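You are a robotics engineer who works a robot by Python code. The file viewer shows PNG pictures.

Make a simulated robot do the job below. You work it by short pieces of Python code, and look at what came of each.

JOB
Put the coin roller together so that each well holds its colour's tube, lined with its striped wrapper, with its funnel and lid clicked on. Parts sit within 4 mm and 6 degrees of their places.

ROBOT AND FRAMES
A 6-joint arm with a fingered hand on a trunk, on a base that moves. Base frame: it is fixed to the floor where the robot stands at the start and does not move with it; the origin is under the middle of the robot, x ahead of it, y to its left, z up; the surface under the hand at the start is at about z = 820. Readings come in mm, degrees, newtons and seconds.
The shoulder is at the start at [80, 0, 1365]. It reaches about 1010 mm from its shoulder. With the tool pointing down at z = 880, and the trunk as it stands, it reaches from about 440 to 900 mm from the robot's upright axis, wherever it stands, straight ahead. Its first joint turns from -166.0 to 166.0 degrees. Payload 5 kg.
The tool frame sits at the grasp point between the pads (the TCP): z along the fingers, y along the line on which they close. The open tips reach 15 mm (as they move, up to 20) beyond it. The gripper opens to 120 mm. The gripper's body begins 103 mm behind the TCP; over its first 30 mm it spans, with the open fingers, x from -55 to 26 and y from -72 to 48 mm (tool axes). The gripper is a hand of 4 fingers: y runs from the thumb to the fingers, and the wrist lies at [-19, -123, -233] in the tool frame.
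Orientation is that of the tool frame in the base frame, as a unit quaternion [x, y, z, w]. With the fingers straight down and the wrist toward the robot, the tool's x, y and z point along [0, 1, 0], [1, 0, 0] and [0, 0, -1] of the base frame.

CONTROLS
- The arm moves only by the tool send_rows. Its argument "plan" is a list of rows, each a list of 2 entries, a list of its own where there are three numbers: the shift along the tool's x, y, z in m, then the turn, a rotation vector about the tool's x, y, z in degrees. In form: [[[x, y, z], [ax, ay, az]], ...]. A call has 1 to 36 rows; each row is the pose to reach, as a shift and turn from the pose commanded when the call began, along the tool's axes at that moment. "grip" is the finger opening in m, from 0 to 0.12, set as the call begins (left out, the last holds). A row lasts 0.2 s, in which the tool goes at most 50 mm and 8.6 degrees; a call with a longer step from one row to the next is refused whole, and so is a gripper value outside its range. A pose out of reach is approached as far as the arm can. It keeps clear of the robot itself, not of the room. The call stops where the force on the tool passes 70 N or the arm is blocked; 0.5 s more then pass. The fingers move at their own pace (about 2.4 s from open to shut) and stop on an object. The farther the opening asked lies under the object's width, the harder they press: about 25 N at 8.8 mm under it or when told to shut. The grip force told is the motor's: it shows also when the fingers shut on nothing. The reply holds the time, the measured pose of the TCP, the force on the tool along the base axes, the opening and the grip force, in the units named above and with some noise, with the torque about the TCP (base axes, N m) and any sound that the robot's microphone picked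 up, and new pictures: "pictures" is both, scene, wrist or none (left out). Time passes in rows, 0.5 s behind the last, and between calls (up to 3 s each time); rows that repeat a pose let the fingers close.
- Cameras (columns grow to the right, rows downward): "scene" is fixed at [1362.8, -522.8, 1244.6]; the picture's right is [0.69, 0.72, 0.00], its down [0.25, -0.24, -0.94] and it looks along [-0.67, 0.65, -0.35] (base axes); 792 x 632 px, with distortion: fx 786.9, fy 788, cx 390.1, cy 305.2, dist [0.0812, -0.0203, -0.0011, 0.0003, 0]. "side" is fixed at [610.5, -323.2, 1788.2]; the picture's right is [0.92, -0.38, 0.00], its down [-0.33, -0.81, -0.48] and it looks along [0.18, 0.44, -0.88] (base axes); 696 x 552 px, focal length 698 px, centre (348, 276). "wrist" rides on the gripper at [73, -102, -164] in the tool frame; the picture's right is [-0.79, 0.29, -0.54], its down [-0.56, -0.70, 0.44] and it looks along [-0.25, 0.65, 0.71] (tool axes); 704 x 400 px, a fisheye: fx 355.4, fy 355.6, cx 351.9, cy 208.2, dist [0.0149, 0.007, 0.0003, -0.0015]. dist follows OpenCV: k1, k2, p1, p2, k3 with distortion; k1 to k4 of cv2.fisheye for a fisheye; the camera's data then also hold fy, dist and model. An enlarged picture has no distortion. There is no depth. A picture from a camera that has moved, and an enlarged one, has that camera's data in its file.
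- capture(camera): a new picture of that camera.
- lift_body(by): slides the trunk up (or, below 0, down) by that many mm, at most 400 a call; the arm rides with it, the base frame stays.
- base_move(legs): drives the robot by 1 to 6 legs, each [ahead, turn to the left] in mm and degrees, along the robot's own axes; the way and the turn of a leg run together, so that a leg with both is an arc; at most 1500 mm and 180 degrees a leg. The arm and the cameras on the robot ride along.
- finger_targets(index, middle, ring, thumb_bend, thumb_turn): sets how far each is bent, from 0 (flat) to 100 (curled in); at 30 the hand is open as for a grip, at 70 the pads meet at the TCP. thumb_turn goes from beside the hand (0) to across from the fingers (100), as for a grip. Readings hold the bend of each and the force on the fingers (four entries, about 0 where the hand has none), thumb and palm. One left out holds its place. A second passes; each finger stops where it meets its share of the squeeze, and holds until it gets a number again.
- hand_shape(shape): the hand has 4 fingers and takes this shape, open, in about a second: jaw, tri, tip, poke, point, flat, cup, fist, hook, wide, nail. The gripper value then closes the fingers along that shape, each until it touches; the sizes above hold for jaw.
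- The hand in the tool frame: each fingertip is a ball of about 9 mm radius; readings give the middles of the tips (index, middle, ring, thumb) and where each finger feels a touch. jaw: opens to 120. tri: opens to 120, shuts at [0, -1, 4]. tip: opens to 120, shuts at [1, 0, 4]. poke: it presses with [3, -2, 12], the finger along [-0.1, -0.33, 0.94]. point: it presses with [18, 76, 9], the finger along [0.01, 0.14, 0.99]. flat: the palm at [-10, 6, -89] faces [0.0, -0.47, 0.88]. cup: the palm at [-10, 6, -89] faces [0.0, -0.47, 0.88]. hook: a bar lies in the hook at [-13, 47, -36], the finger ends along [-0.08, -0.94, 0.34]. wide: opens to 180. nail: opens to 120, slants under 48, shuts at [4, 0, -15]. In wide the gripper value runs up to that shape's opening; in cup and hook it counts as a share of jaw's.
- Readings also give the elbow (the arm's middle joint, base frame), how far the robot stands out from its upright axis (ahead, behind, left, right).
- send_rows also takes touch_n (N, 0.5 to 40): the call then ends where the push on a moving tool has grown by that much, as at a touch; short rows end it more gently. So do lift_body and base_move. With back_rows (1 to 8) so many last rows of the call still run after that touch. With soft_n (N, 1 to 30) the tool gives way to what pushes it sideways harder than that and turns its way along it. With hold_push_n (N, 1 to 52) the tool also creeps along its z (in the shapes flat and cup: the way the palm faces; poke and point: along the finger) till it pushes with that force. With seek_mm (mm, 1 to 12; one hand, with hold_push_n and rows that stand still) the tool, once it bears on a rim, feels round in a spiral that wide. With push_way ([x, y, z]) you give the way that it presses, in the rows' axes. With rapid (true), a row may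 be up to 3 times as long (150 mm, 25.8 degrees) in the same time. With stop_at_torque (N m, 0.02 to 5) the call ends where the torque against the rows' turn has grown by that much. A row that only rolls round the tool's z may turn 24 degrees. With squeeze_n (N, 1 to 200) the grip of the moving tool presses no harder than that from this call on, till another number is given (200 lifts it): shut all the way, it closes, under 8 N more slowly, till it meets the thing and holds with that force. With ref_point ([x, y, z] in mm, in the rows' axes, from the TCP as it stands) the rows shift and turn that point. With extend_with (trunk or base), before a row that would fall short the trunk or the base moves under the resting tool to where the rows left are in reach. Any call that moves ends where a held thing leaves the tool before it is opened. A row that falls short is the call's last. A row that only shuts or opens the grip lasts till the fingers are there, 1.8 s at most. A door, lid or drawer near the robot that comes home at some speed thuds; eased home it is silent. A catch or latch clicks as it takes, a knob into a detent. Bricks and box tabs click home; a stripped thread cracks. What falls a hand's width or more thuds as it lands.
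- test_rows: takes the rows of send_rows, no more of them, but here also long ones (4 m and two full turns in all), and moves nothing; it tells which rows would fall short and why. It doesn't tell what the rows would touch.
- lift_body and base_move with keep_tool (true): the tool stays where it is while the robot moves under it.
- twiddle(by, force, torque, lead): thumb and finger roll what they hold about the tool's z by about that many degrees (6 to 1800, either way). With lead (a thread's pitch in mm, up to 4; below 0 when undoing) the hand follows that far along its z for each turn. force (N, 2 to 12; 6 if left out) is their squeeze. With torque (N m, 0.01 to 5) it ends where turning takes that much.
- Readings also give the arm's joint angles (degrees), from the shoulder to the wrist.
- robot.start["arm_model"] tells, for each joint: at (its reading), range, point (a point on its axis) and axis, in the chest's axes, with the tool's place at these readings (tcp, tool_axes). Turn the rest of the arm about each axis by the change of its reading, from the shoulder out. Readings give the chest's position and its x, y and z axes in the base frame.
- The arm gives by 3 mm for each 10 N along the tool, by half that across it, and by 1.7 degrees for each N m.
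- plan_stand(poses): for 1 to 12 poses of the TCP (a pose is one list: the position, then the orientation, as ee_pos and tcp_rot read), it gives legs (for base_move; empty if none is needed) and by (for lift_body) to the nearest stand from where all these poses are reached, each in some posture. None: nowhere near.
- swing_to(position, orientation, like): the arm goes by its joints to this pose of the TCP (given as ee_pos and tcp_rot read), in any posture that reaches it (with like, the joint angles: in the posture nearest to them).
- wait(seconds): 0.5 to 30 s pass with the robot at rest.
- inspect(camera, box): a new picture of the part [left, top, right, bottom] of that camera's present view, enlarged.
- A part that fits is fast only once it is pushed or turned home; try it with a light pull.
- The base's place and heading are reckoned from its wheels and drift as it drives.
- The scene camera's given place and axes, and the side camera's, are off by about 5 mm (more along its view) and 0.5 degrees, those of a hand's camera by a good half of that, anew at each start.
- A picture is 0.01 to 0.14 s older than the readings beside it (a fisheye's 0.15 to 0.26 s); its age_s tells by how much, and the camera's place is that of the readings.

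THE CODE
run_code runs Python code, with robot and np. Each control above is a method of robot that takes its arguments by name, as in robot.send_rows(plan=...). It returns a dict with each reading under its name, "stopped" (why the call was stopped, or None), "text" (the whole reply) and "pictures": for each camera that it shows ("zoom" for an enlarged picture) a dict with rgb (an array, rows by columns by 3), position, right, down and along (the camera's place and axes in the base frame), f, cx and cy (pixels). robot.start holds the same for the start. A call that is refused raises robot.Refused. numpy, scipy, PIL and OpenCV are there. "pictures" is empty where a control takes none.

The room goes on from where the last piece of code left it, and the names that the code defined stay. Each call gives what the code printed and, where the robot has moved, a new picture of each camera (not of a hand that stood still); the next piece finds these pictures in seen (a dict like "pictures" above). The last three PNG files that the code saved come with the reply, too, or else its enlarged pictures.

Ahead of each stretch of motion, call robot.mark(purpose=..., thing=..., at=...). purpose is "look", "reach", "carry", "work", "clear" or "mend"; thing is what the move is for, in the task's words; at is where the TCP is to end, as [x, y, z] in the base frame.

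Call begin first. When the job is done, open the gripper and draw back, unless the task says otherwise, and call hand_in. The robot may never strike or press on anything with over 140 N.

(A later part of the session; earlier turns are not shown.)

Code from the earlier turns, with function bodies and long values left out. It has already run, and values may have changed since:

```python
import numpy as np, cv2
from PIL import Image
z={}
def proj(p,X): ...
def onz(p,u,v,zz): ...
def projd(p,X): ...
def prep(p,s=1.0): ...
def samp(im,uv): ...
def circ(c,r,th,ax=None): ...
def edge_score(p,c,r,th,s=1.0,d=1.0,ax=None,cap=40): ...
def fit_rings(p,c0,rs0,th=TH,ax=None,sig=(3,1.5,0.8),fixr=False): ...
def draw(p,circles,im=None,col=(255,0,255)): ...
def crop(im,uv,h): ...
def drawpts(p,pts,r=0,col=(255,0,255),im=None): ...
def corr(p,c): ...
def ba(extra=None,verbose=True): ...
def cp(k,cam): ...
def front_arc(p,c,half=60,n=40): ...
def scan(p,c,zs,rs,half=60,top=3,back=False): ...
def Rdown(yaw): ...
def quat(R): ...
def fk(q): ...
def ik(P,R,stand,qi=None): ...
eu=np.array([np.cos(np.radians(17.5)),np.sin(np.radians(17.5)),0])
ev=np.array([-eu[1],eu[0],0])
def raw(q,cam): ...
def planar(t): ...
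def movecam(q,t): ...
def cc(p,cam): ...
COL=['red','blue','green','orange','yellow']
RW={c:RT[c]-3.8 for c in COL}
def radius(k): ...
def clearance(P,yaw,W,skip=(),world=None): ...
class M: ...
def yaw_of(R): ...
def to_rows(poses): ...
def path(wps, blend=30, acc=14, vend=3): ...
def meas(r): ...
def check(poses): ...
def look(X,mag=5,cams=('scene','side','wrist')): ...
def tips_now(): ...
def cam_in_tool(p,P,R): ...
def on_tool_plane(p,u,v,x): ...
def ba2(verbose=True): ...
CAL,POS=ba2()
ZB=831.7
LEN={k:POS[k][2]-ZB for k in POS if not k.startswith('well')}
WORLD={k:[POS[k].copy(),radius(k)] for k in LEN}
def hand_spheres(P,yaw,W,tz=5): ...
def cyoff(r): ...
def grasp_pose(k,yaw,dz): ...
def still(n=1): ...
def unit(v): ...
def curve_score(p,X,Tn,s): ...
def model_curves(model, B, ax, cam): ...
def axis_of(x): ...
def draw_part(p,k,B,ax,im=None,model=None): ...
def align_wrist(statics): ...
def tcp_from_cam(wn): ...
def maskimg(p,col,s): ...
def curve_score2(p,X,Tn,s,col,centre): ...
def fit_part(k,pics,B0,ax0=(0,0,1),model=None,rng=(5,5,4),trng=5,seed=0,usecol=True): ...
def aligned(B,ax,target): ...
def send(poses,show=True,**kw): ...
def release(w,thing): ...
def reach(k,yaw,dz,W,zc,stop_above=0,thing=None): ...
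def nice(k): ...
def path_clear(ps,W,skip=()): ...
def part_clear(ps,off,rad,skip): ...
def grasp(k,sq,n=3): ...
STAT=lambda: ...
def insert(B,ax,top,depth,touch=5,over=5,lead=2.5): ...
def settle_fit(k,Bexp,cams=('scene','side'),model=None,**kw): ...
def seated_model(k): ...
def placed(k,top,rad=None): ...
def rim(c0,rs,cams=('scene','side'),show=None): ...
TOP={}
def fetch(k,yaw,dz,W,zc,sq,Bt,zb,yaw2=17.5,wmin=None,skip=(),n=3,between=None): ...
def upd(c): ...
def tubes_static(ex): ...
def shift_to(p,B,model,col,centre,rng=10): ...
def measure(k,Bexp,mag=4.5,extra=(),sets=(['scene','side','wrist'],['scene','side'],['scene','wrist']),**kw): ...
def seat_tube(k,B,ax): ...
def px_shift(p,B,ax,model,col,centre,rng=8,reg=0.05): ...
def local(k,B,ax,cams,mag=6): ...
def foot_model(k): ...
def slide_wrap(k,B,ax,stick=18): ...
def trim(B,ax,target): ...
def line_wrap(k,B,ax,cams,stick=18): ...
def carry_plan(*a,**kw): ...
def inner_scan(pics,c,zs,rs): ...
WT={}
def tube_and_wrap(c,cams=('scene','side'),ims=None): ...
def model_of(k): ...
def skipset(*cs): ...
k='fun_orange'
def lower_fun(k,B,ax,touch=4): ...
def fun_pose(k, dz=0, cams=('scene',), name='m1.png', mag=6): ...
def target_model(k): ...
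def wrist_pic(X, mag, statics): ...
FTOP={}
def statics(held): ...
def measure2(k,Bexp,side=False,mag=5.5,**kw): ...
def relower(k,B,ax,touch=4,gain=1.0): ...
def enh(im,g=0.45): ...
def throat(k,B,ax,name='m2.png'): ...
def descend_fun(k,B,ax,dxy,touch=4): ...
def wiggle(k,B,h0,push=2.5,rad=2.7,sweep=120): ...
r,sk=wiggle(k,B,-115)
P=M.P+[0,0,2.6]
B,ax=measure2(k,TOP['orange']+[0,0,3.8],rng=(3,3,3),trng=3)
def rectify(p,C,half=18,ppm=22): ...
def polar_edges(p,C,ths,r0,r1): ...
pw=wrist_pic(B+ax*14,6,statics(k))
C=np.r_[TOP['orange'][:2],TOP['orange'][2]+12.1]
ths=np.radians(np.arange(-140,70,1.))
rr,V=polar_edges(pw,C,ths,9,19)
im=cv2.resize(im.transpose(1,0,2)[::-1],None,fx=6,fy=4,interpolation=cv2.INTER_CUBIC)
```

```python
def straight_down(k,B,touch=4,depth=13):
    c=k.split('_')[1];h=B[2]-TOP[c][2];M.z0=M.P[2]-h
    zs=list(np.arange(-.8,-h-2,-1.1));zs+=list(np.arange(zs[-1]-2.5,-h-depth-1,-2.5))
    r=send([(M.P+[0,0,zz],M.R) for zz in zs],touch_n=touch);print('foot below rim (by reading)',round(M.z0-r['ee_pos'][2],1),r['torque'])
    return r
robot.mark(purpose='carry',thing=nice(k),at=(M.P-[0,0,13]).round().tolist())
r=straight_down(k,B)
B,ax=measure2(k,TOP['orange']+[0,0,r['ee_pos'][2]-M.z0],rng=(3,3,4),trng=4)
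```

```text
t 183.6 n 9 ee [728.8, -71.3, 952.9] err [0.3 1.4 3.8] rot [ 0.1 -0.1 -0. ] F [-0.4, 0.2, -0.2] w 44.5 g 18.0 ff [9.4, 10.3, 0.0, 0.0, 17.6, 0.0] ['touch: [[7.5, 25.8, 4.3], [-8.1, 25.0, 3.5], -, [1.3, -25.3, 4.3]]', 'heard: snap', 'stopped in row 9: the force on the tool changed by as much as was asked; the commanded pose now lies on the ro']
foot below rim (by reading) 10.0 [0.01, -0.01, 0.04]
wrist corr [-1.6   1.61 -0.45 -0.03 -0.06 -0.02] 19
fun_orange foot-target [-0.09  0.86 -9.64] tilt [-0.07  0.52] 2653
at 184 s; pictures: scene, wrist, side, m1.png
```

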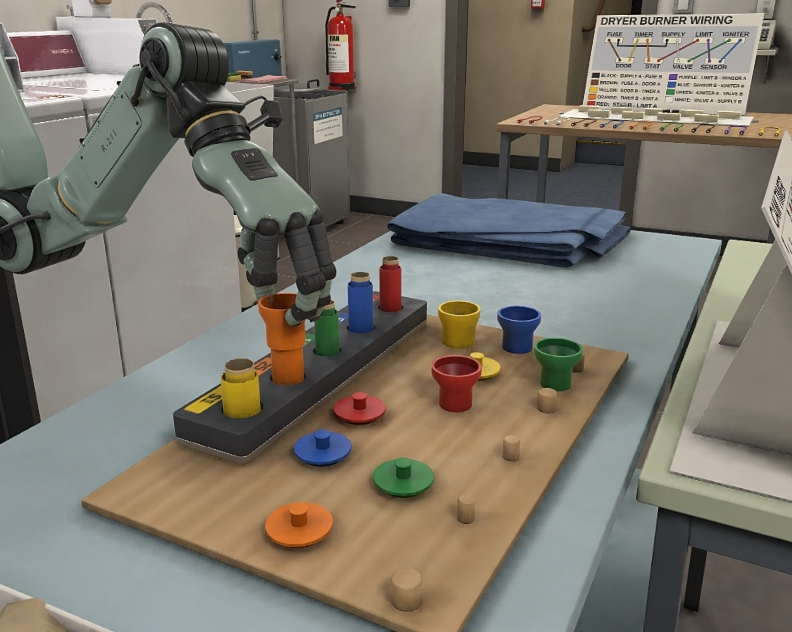

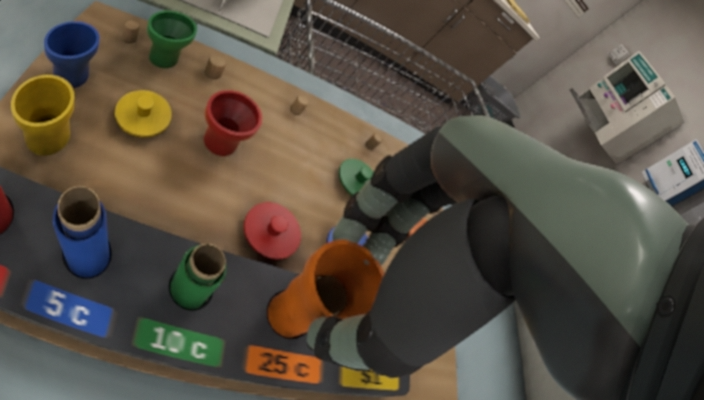

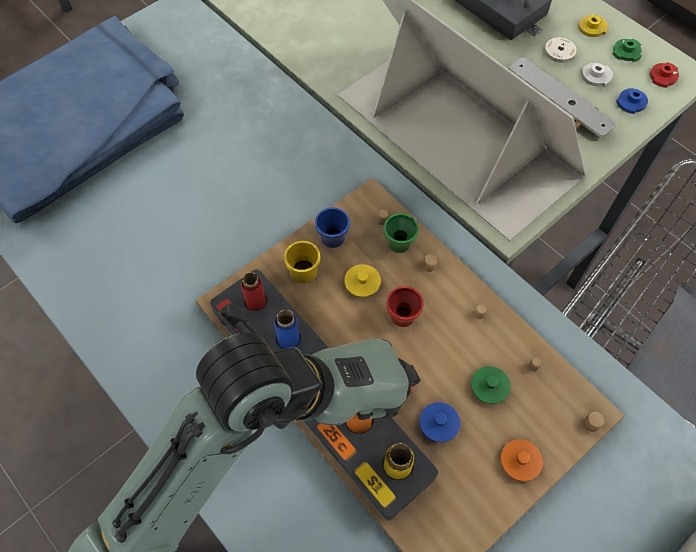

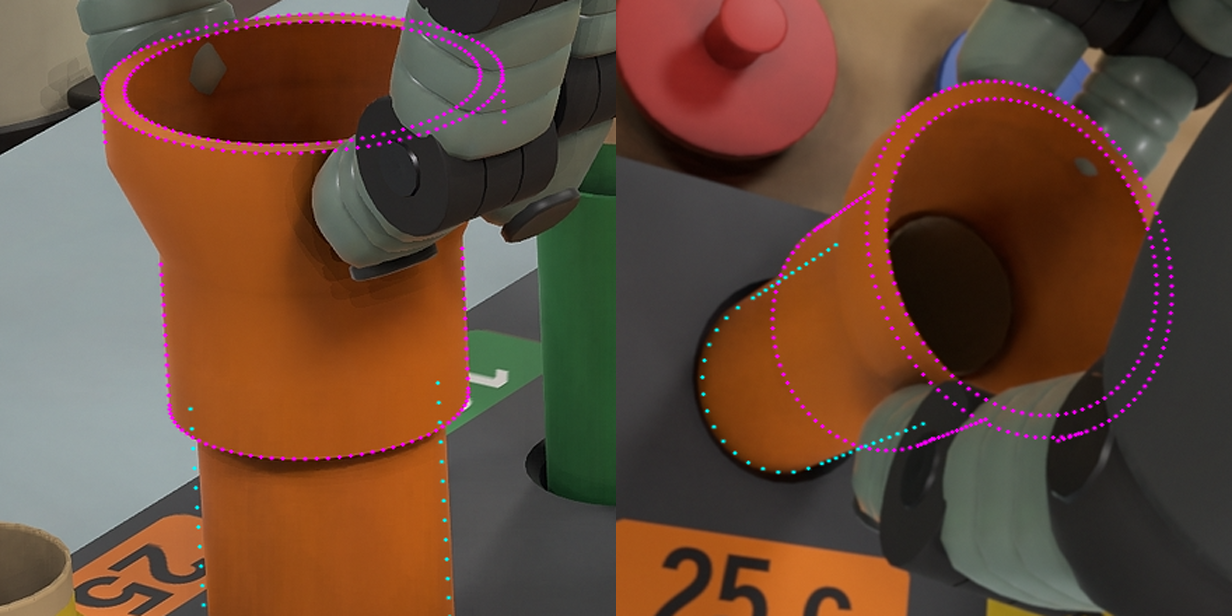

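```python
p=cc(z['si3'],'side')
for u,v in[(205,32),(400,250),(553,424),(95,92),(445,522),(500,492),(150,40)]:
    X=onz(p,u,v,865.7);print(round(X@eu,1),round(X@ev,1),end=' | ')
print([(round(POS['well_'+c]@eu,1),round(POS['well_'+c]@ev,1)) for c in COL])
UB=max(onz(p,u,v,865.7)@eu for u,v in[(205,32),(400,250),(553,424)]);print(UB)
_clearance=clearance
def hand_spheres(P,yaw,W,tz=5):
    R=Rdown(yaw);h=W/2+9;L=[]
    for x in(11,-11):
        for y,zz,rr in((h,5,9.5),(h+9,-2,10.5),(h+17,-9,12),(h+24,-25,11),(h*.55+44,-42,13),(h*.3+40,-70,13)):
            L.append((R@[x,y,zz]+P,rr))
    for y,zz,rr in((h,3.5,10.5),(h+6,8,7),(h+5,-10,11),(h+10,-23,13),(h*.6+25,-45,13)):L.append((R@[0,-y,zz]+P,rr))
    for y,zz in((-4,-48),(10,-45),(25,-41)):L.append((R@[-34,y,zz]+P,13))
    return L
def clearance(P,yaw,W,skip=(),world=None):
    best=_clearance(P,yaw,W,skip,world)
    for c,rr in hand_spheres(P,yaw,W):
        u,v=c@eu,c@ev
        d=np.linalg.norm([max(u-UB,625-u,0),max(v+5,-410-v,0),max(c[2]-865.7,0)])-rr
        if d<best[0]:best=(round(float(d),1),'base')
    return best
for c in COL:WORLD['peg_'+c]=[np.r_[POS['wrap_'+c][:2],ZB+18],RW[c]]
FTOP['orange']=TOP['orange']+[0,0,37.1];placed('fun_orange',FTOP['orange'])
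gone=[]
for k in ['fun_red','fun_green','fun_blue','fun_yellow']:
    gone.append(k);print(k,[(yaw,clearance(POS[k],yaw,65,gone)[0]) for yaw in(-30,-15,0,17,30,45)],clearance(POS[k],17,65,gone)[1])
for k in ['lid_'+c for c in COL]:
    print(k,[(yaw,clearance(POS[k]+[0,0,1],yaw,26,gone+[k])[0]) for yaw in(-45,-30,-15,0,17,30,45,60)],clearance(POS[k]+[0,0,1],17,26,gone+[k])[1])
```

```text
709.2 -29.0 | 709.0 -249.4 | 707.6 -401.3 | 619.2 -17.4 | 614.9 -401.8 | 653.2 -410.5 | 674.4 -8.4 | [(np.float64(673.4), np.float64(-53.8)), (np.float64(673.3), np.float64(-132.0)), (np.float64(673.3), np.float64(-210.3)), (np.float64(673.2), np.float64(-288.6)), (np.float64(673.1), np.float64(-366.8))]
709.2066153074701
fun_red [(-30, 40.3), (-15, 48.2), (0, 44.6), (17, 36.3), (30, 34.2), (45, 33.0)] peg_orange
fun_green [(-30, 17.3), (-15, 23.3), (0, 31.7), (17, 35.1), (30, 29.4), (45, 21.4)] lid_yellow
fun_blue [(-30, 29.4), (-15, 18.6), (0, 8.4), (17, -1.7), (30, -5.4), (45, -2.0)] fun_yellow
fun_yellow [(-30, 20.9), (-15, 13.1), (0, 8.0), (17, 6.0), (30, 7.0), (45, 11.1)] base
lid_red [(-45, 9.4), (-30, 13.7), (-15, 9.2), (0, 6.5), (17, 5.4), (30, 4.7), (45, 7.5), (60, 12.0)] base
lid_blue [(-45, 26.7), (-30, 20.9), (-15, 16.1), (0, 13.0), (17, 11.7), (30, 12.3), (45, 14.8), (60, 19.1)] base
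lid_green [(-45, 25.7), (-30, 18.8), (-15, 15.9), (0, 18.0), (17, 15.9), (30, 17.6), (45, 23.6), (60, 32.4)] peg_green
lid_orange [(-45, 63.4), (-30, 57.1), (-15, 54.3), (0, 55.6), (17, 54.3), (30, 55.3), (45, 56.1), (60, 51.6)] peg_yellow
lid_yellow [(-45, 51.4), (-30, 47.2), (-15, 47.1), (0, 47.5), (17, 47.2), (30, 50.5), (45, 57.4), (60, 57.9)] peg_orange
at 184 s; pictures: none, as the robot has not moved
```

```python
def upd2(*cs):
    def f():
        for c in cs:
            T,W_=tube_and_wrap(c)
            if np.linalg.norm(T-TOP[c])<2.5 and np.linalg.norm(W_-T-[0,0,12.1])<3:TOP[c],WT[c]=T,W_
    return f
def own(*cs): return [t+'_'+c for c in cs for t in('tube','wrap')]
r=release(64,'orange funnel')
k='fun_red'
r=fetch(k,10,0,66,985,18,lambda:TOP['red']+[1.5,-1.0,15.5],944,yaw2=17,skip=own('red'),wmin=40,between=upd2('red','blue'))
B,ax=measure2(k,TOP['red']+[0,0,15.5],side=True,rng=(4,4,3),trng=3)
```

```text
t 185.2 n 1 ee [728.9, -71.3, 952.7] err [ 0.4  1.4 -0.2] rot [ 0.1 -0.1 -0. ] F [0.5, -0.2, -0.1] w 64.3 g 0.0 ff [0.0, 0.0, 0.0, 0.0, 0.0, 0.1] ['mean force: [-0.09, 0.11, 0.34]']
reach clearance (27.8, 'wrap_orange')
t 188.5 n 14 ee [855.3, 57.6, 877.4] err [-0.7 -0.6 -1.3] rot [-0.1  0.1 -0.1] F [-0.2, -0.7, -0.7] w 65.8 g 0.0 ff [0.0, 0.1, 0.1, 0.1, 0.1, 0.1] []
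t 190.2 n 3 ee [855.3, 57.5, 877.6] err [-0.7 -0.7 -1.1] rot [ 0.   0.  -0.1] F [0.3, -0.5, -0.6] w 44.8 g 17.6 ff [8.6, 8.2, 0.0, 0.1, 17.0, 0.1] ['mean force: [0.11, 0.2, 0.13]', 'touch: [[9.8, 24.8, 4.4], [-10.0, 24.7, 5.2], -, [-1.4, -26.0, 3.3]]']
tips [[11.5, 31.0, 4.7], [-12.6, 32.4, 5.1], [-33.5, -8.1, -72.1], [0.5, -32.9, 3.0]]
red tube-well [-0.04 -0.38 55.97] wrap-tube [ 0.09  0.23 12.17] [0.06 0.06 0.02 0.02]
blue tube-well [-0.9   1.2  57.54] wrap-tube [-0.15 -0.9  11.46] [0.32 0.32 0.78 0.78]
part clearance (21.0, 'wrap_blue') hand (44.6, 'peg_orange')
t 193.1 n 13 ee [659.2, 148.8, 981.7] err [ 0.2 -1.  -2.4] rot [ 0.1 -0.1 -0. ] F [-0.1, -0.2, 0.4] w 44.4 g 17.6 ff [8.6, 8.0, 0.0, 0.0, 16.8, 0.1] ['touch: [[10.5, 24.3, 4.8], [-9.8, 25.1, 5.2], -, [-1.6, -25.9, 3.1]]']
[[11.5, 31.0, 4.7], [-12.2, 31.4, 5.2], [-33.2, -5.1, -78.1], [0.5, -32.9, 3.0]]
wrist corr [-3.34 -0.25  0.34  0.06  0.32 -0.23] 15
fun_red foot-target [ 1.14 -1.2  15.94] tilt [0.24 0.8 ] 4015
at 193 s; pictures: scene, wrist, side, m1.png
```

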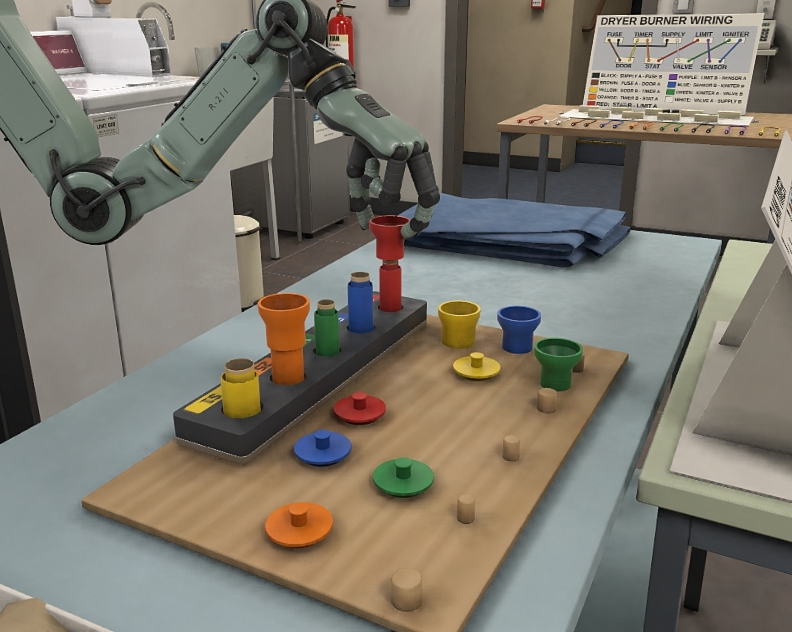

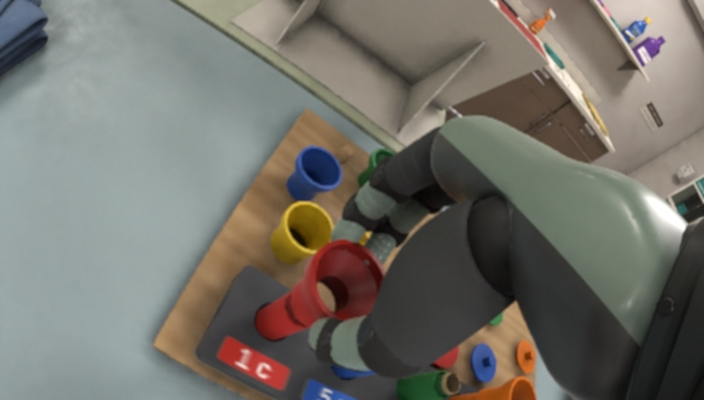

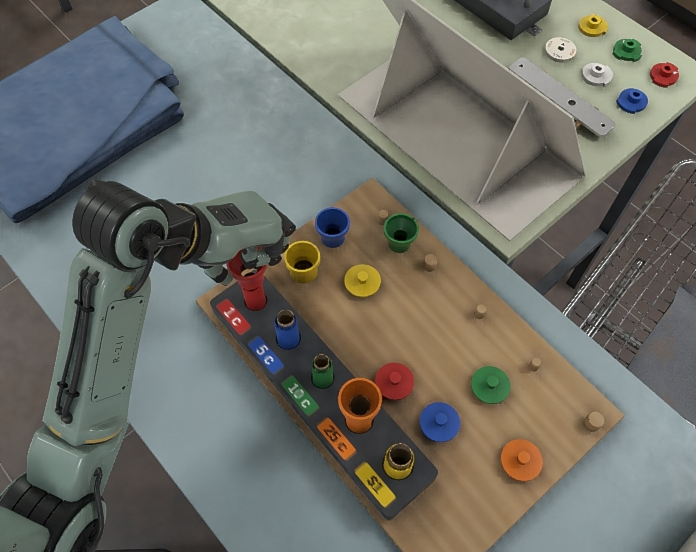

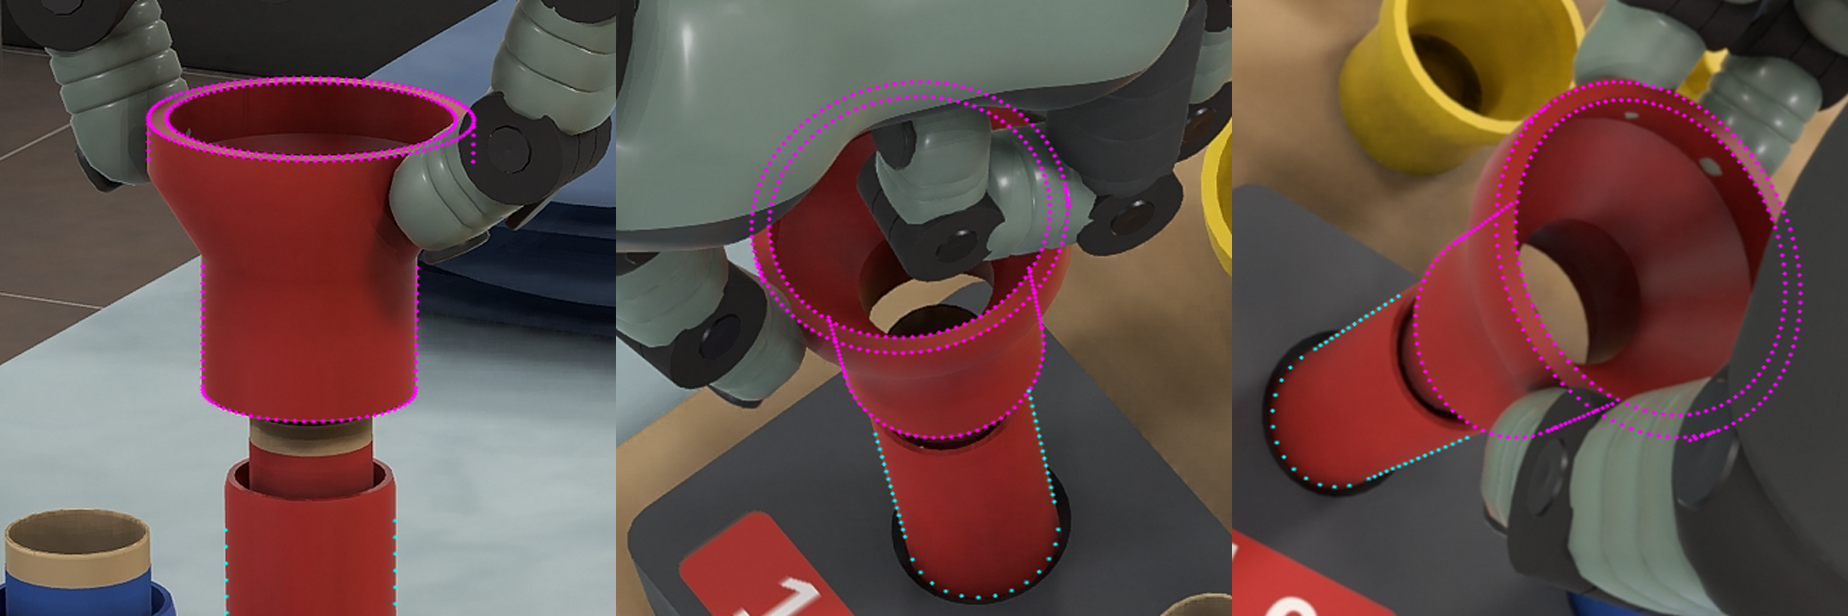

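```python
TOP['blue']=POS['well_blue']+[-0.07,0.5,58.1];upd2('blue')()
def near_fun(k,B,ax,h=3.6,gain=0.8):
    c=k.split('_')[1];aim=TOP[c]+(WT[c]-TOP[c])*[.7,.7,0];C=B+ax*10
    tgt=np.r_[C[:2]+(aim-C)[:2]*gain,TOP[c][2]+h+10]
    Pa,Ra=aligned(C,unit(ax+[0,0,.25]) if np.hypot(*ax[:2])>0.009 else np.array([0,0,1.]),tgt)
    dz=M.P[2]-Pa[2]
    if dz>4:ps=[(Pa+[0,0,dz*.75],Ra),(Pa+[0,0,dz*.35],Ra),(Pa+[0,0,dz*.1],Ra),(Pa,Ra),(Pa,Ra)]
    else:ps=[(Pa,Ra)]*3
    return send(ps)
def seat_fun(k,B,ax,side,tol=0.75):
    c=k.split('_')[1]
    for it in range(3):
        near_fun(k,B,ax,gain=0.8 if it==0 else 0.7)
        B,ax=measure2(k,TOP[c]+[0,0,3.6],side=side,rng=(2.5,2.5,2.5),trng=2.5)
        e=(B+ax*10-WT[c])[:2];e2=(B-TOP[c])[:2];print('throat-wrapper',e.round(2),'foot-tube',e2.round(2))
        if np.hypot(*e)<tol and np.hypot(*e2)<1.1:
            r=straight_down(k,B)
            B,ax=measure2(k,TOP[c]+[0,0,r['ee_pos'][2]-M.z0],side=side,rng=(3,3,4),trng=4);M.B,M.ax=B,ax
            return 'snap' in r['text']
    M.B,M.ax=B,ax;return False
ok=seat_fun(k,B,ax,True);print(ok)
```

```text
blue tube-well [ 0.42 -0.39 58.06] wrap-tube [ 0.83 -0.44 12.15] [0.06 0.06 0.04 0.04]
t 194.3 n 5 ee [657.4, 150.4, 969.0] err [-0.6  0.  -2.8] rot [-0.1 -0.2 -0. ] F [0.1, 0.2, -1.1] w 44.4 g 18.4 ff [8.4, 8.2, 0.0, 0.1, 16.7, 0.0] ['touch: [[10.8, 24.9, 5.7], [-10.3, 23.9, 5.1], -, [-1.7, -25.9, 3.2]]']
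wrist corr [-1.13 -0.4   1.14 -0.03 -0.09 -0.04] 15
fun_red foot-target [ 0.7  -0.15  3.17] tilt [0.15 0.17] 3974
throat-wrapper [ 0.64 -0.36] foot-tube [ 0.7  -0.15]
t 196.8 n 9 ee [658.2, 149.8, 955.9] err [ 0.2 -0.6  0.7] rot [-0.1 -0.2 -0. ] F [0.1, 0.6, -0.3] w 44.3 g 18.1 ff [8.4, 8.3, 0.0, 0.1, 16.9, 0.1] ['touch: [[10.6, 23.7, 4.5], [-10.1, 24.6, 4.9], -, [-1.7, -26.2, 3.1]]', 'heard: snap', 'stopped in row 9: the force on the tool changed by as much as was asked; the commanded pose now lies on the ro']
foot below rim (by reading) 12.7 [0.0, 0.01, 0.01]
wrist corr [-2.15  0.4   0.32 -0.03  0.    0.04] 15
fun_red foot-target [ 0.73 -0.32 -9.58] tilt [0.28 0.08] 3926
True
at 197 s; pictures: scene, wrist, side, m1.png
```

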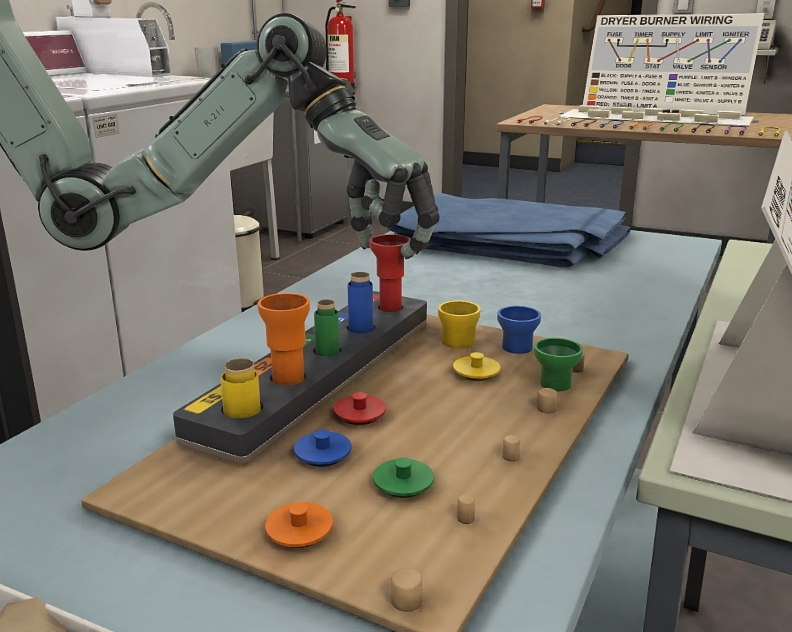

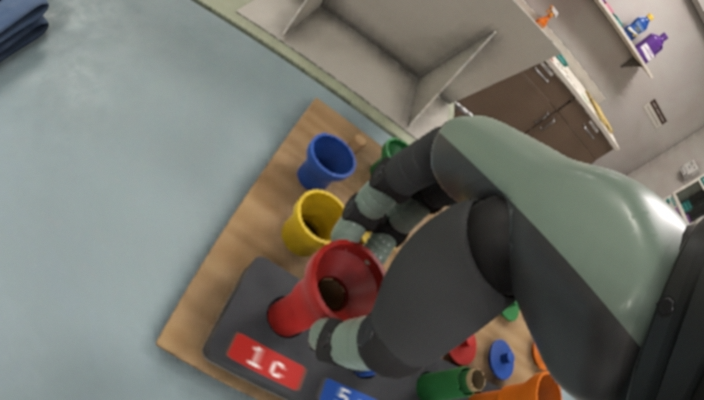

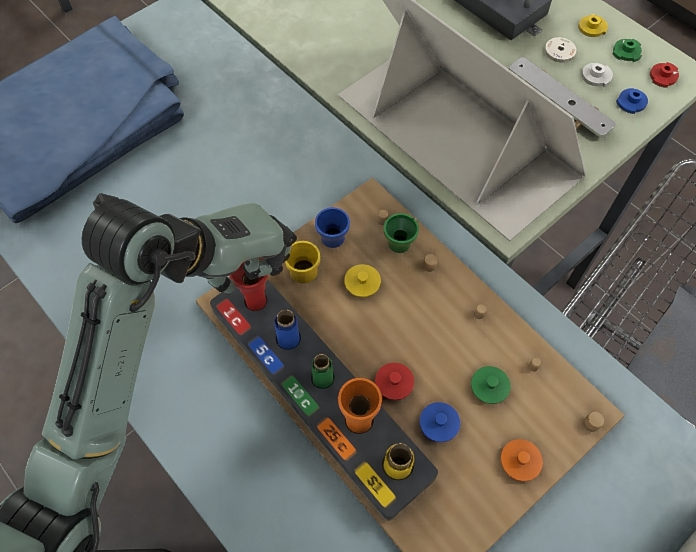

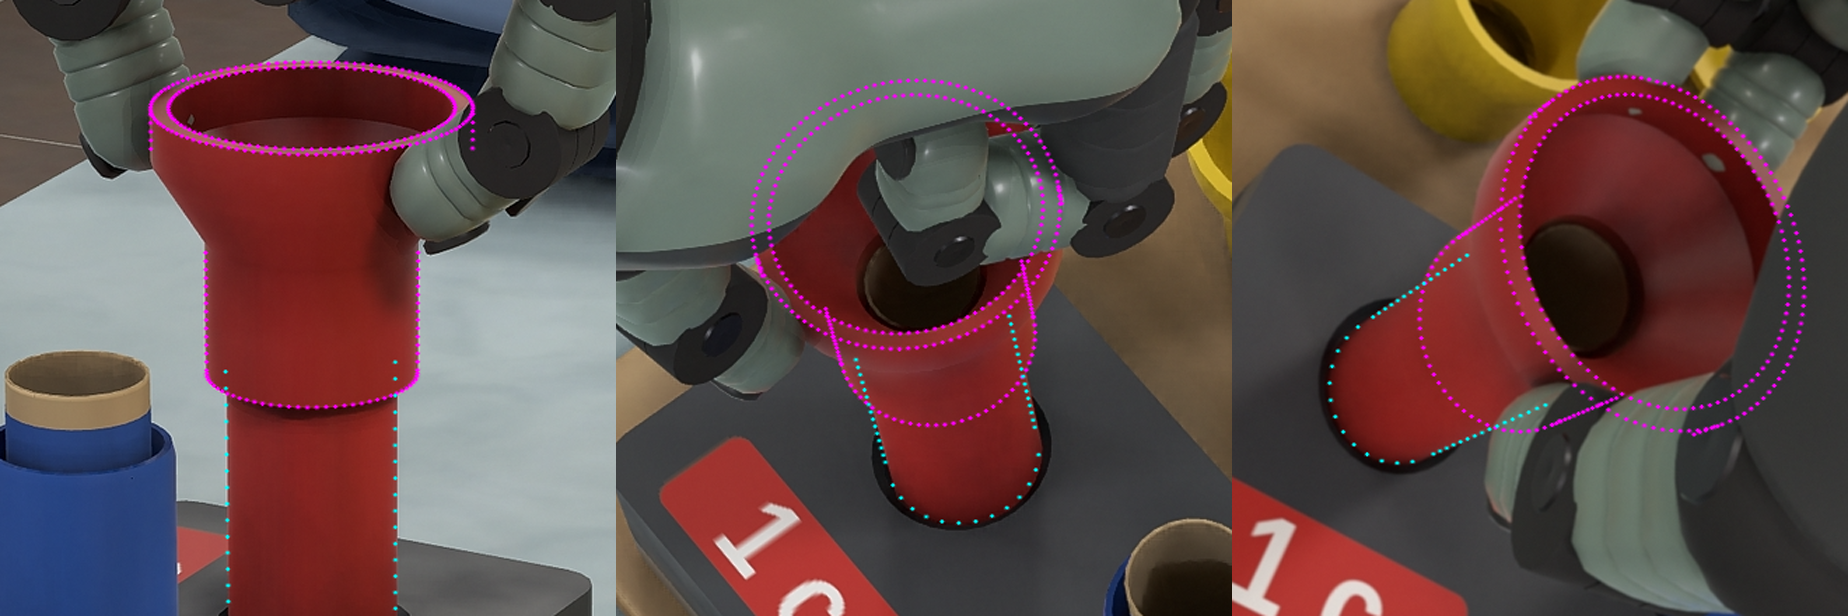

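```python
def fun_done(k):
    c=k.split('_')[1];FTOP[c]=M.B+M.ax*LEN[k];placed(k,FTOP[c]);return release(64,nice(k))
fun_done(k)
k='fun_green'
r=fetch(k,14,0,66,990,18,lambda:TOP['green']+[0.8,-0.3,15.5],946,yaw2=10,skip=own('green'),wmin=40)
B,ax=measure2(k,TOP['green']+[0,0,15.5],side=True,rng=(4,4,3),trng=3)
```

```text
t 198.3 n 1 ee [658.4, 149.9, 955.6] err [ 0.4 -0.5 -0.3] rot [-0.1 -0.2 -0. ] F [-0.4, 0.7, 0.3] w 64.1 g 0.1 ff [0.1, 0.1, 0.0, 0.1, 0.1, 0.0] ['mean force: [0.15, -0.12, 0.34]']
reach clearance (28.6, 'wrap_red')
t 201.9 n 16 ee [905.4, 176.5, 879.4] err [ 0.8 -0.3  0.7] rot [-0.2 -0.1  0.1] F [0.1, 0.4, -1.1] w 65.5 g 0.1 ff [0.1, 0.1, 0.0, 0.0, 0.1, 0.0] []
t 203.6 n 3 ee [905.3, 176.6, 879.9] err [ 0.7 -0.2  1.2] rot [-0.1 -0.2  0.1] F [0.9, -0.9, -0.7] w 43.1 g 17.8 ff [7.9, 8.9, 0.1, 0.0, 17.2, 0.0] ['mean force: [0.03, -0.14, 0.15]', 'touch: [[9.0, 23.7, 4.6], [-10.3, 25.2, 5.2], -, [-0.8, -26.9, 2.8]]']
tips [[11.9, 29.3, 5.1], [-11.2, 31.2, 4.7], [-32.8, -8.3, -71.7], [0.0, -34.0, 3.0]]
part clearance (12.4, 'peg_blue') hand (37.2, 'peg_blue')
t 206.8 n 15 ee [707.2, 1.6, 978.4] err [ 1.2 -0.4  2.3] rot [ 0.   0.  -0.2] F [0.0, -0.2, 0.4] w 43.1 g 18.0 ff [8.0, 8.9, 0.0, 0.1, 16.9, 0.0] ['touch: [[9.1, 23.0, 5.1], [-10.1, 25.4, 4.6], -, [0.4, -26.8, 3.2]]']
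[[11.9, 29.3, 5.1], [-11.2, 31.2, 4.7], [-32.9, -5.8, -77.6], [0.0, -34.0, 3.0]]
wrist corr [ 2.07 -1.89 -2.58 -0.01 -0.21  0.07] 21
fun_green foot-target [-0.57 -1.04 17.33] tilt [ 0.02 -0.11] 2974
at 207 s; pictures: scene, wrist, side, m1.png
```

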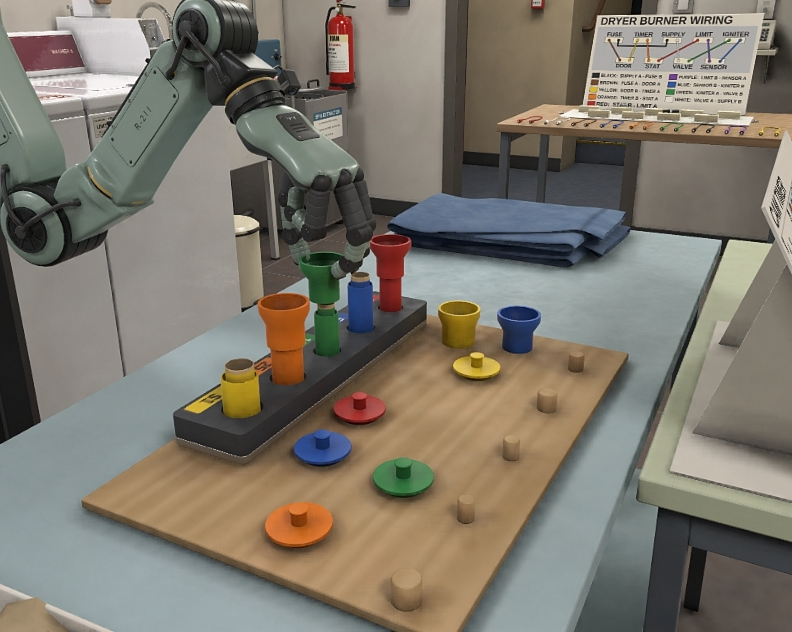

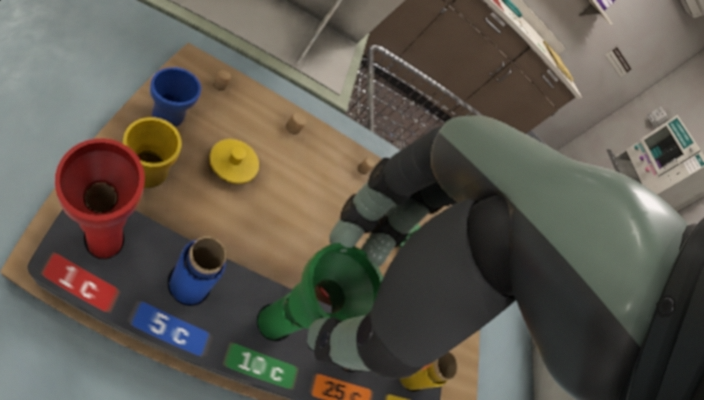

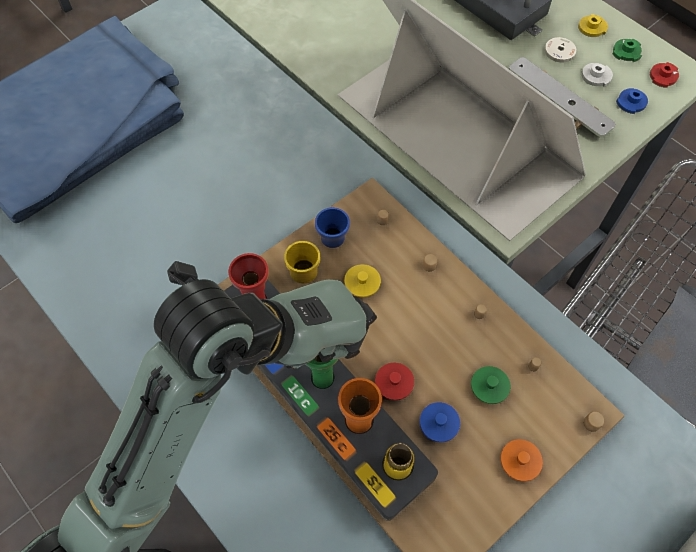

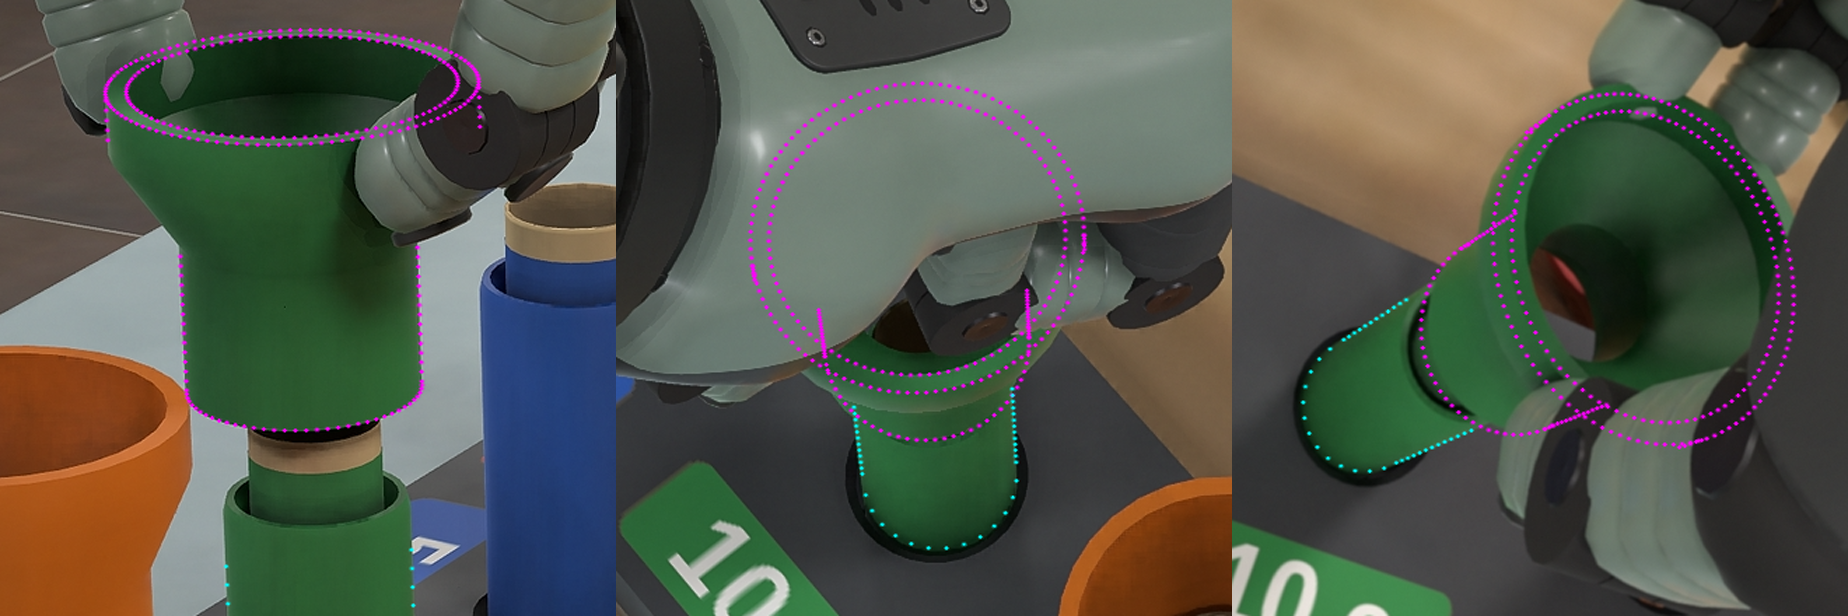

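```python
ok=seat_fun(k,B,ax,True);print(ok)
```

```text
t 207.8 n 5 ee [707.3, 3.6, 964.0] err [0.9 0.6 1.6] rot [-0.1  0.1 -0.2] F [0.1, -0.1, 0.5] w 43.1 g 17.6 ff [7.8, 8.9, 0.0, 0.1, 16.9, 0.0] ['touch: [[9.3, 23.6, 4.3], [-9.7, 25.2, 5.5], -, [-0.1, -27.3, 3.8]]']
wrist corr [ 0.13  0.52 -1.6  -0.   -0.15  0.02] 21
fun_green foot-target [ 0.1  -0.13  3.2 ] tilt [ 0.3  -0.02] 3124
throat-wrapper [ 0.22 -0.31] foot-tube [ 0.1  -0.13]
t 210.3 n 9 ee [707.1, 3.5, 951.4] err [0.7 0.5 4.2] rot [ 0.   0.  -0.2] F [0.5, 0.2, 0.5] w 43.2 g 17.8 ff [9.1, 9.0, 0.1, 0.1, 17.6, 0.1] ['touch: [[9.1, 23.6, 4.6], [-9.5, 24.3, 4.7], -, [0.3, -27.5, 2.9]]', 'heard: snap', 'stopped in row 9: the force on the tool changed by as much as was asked; the commanded pose now lies on the ro']
foot below rim (by reading) 7.8 [0.0, -0.03, -0.01]
wrist corr [-1.33  0.73  1.04 -0.14 -0.07 -0.04] 21
fun_green foot-target [-0.35  0.09 -9.61] tilt [0.02 0.18] 3145
True
at 210 s; pictures: scene, wrist, side, m1.png
```

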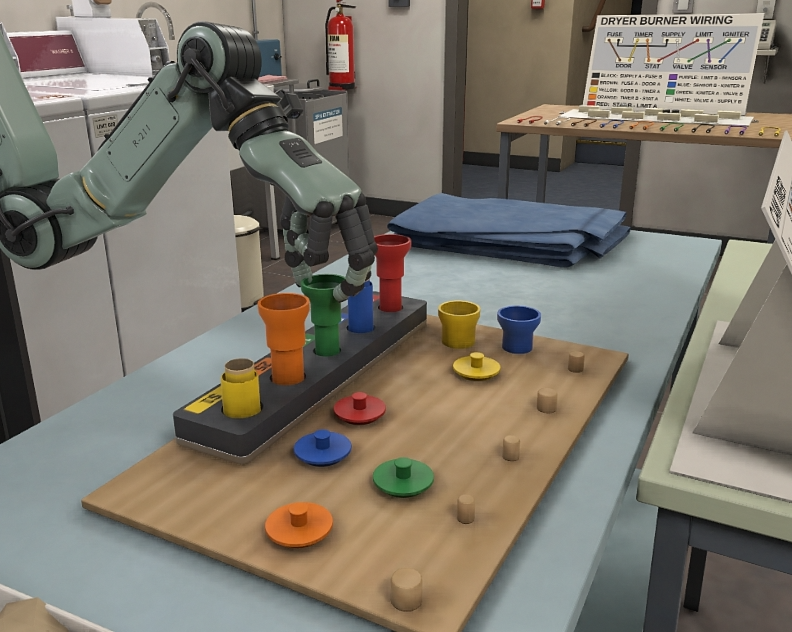

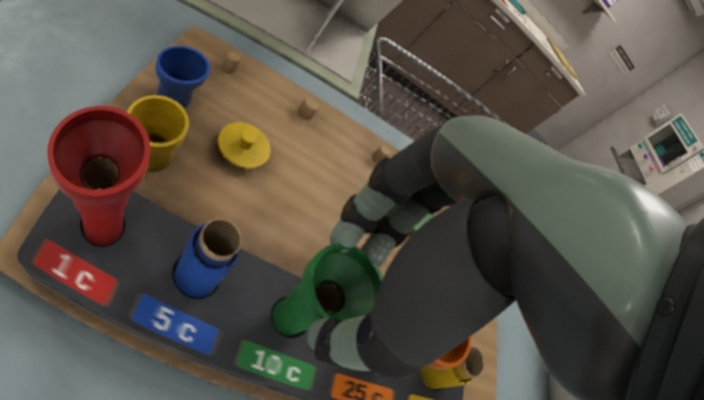

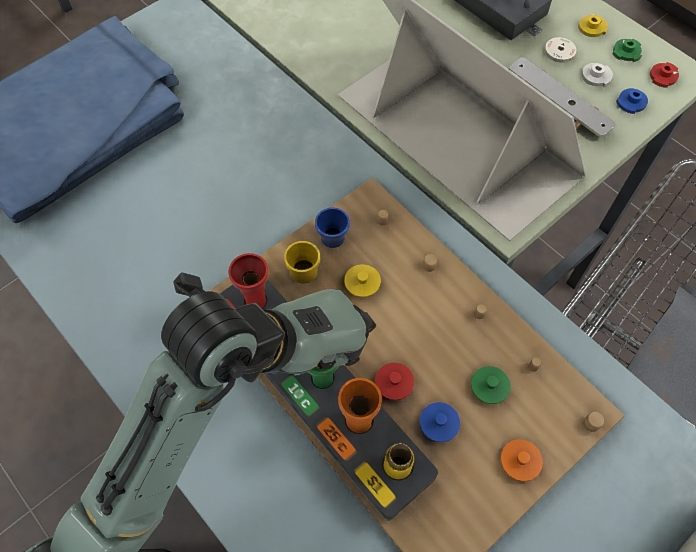

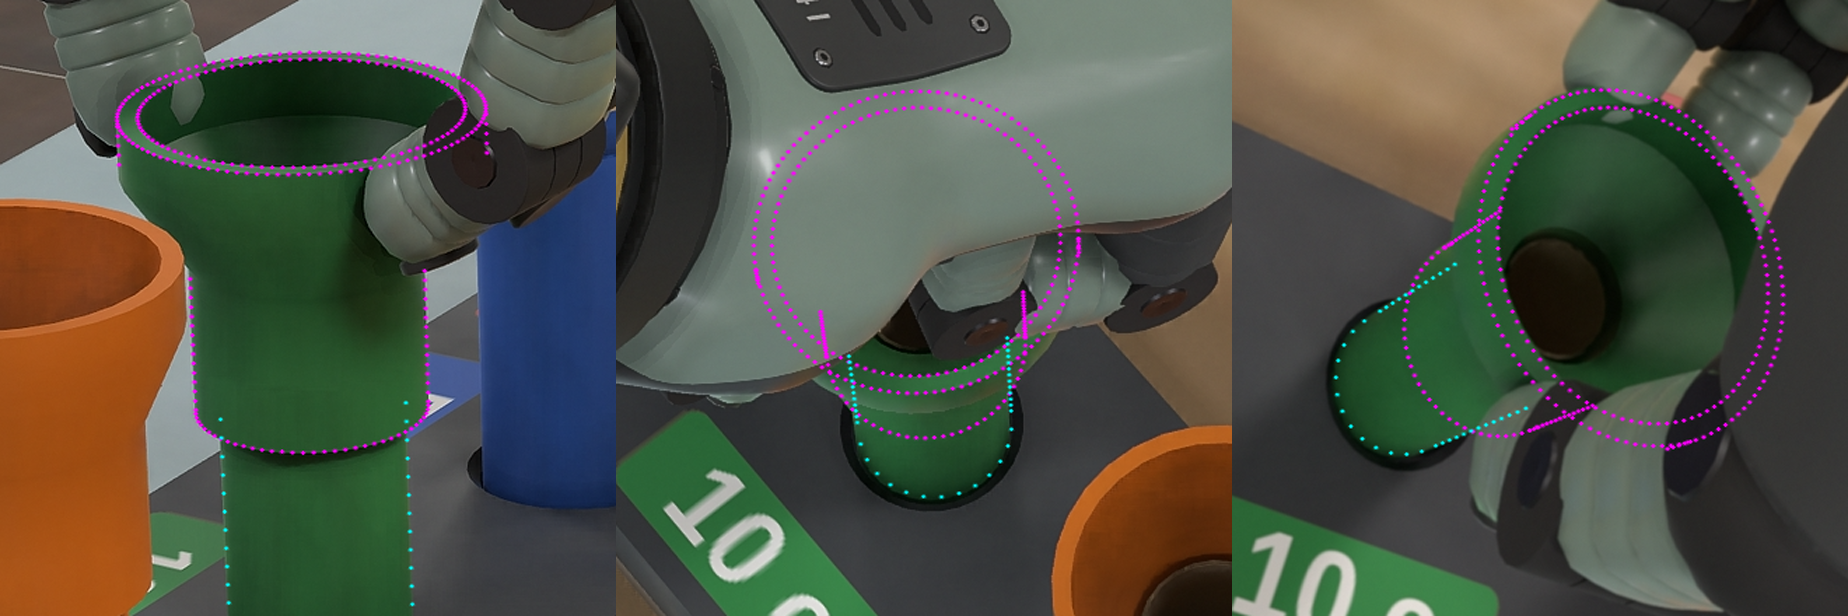

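```python
fun_done(k)
k='fun_blue'
r=fetch(k,-15,0,66,990,18,lambda:TOP['blue']+[1.5,-0.6,15.5],966,yaw2=14,skip=own('blue'),wmin=40,between=upd2('yellow'))
B,ax=measure2(k,TOP['blue']+[0,0,15.5],side=True,rng=(4,4,3),trng=3)
```

```text
t 211.8 n 1 ee [707.1, 3.6, 951.3] err [ 0.7  0.6 -0.1] rot [-0.1  0.1 -0.2] F [0.5, 0.8, -0.5] w 63.4 g 0.1 ff [0.0, 0.0, 0.0, 0.0, 0.0, 0.0] ['mean force: [-0.03, 0.19, 0.29]']
reach clearance (18.6, 'fun_yellow')
t 215.4 n 16 ee [811.3, 229.3, 878.6] err [ 0.4  0.8 -0.1] rot [0.  0.2 0.3] F [0.1, 0.4, -0.7] w 64.9 g 0.0 ff [0.1, 0.0, 0.0, 0.0, 0.1, 0.0] []
t 217.1 n 3 ee [811.2, 229.2, 878.9] err [0.3 0.7 0.2] rot [0.  0.  0.3] F [0.9, 0.9, 1.0] w 41.7 g 17.2 ff [7.6, 9.5, 0.1, 0.0, 17.1, 0.1] ['mean force: [0.18, -0.33, 0.27]', 'touch: [[9.3, 22.5, 4.8], [-10.4, 23.9, 5.6], -, [-2.0, -28.3, 3.6]]']
tips [[11.6, 27.4, 5.2], [-12.1, 30.4, 5.0], [-33.3, -8.1, -70.5], [-0.5, -36.5, 3.9]]
yellow tube-well [-0.22 -0.37 35.84] wrap-tube [ 0.69  0.59 12.18] [0.09 0.09 0.04 0.04]
part clearance (14.9, 'fun_red') hand (20.0, 'fun_yellow')
t 220.4 n 15 ee [683.6, 75.7, 987.7] err [0.6 0.1 1.5] rot [-0.1  0.2  0.1] F [0.5, 0.2, 0.0] w 41.9 g 17.7 ff [8.1, 9.7, 0.0, 0.0, 17.4, 0.0] ['touch: [[9.2, 22.0, 4.3], [-10.9, 24.3, 5.0], -, [-0.9, -27.9, 3.9]]']
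[[10.6, 28.0, 4.7], [-12.1, 30.4, 5.0], [-33.3, -5.1, -78.2], [-0.5, -36.5, 3.9]]
wrist corr [ 1.2  -1.02 -1.31  0.   -0.04  0.04] 17
fun_blue foot-target [ 1.37 -1.94 16.67] tilt [ 0.45 -1.18] 3413
at 220 s; pictures: scene, wrist, side, m1.png
```

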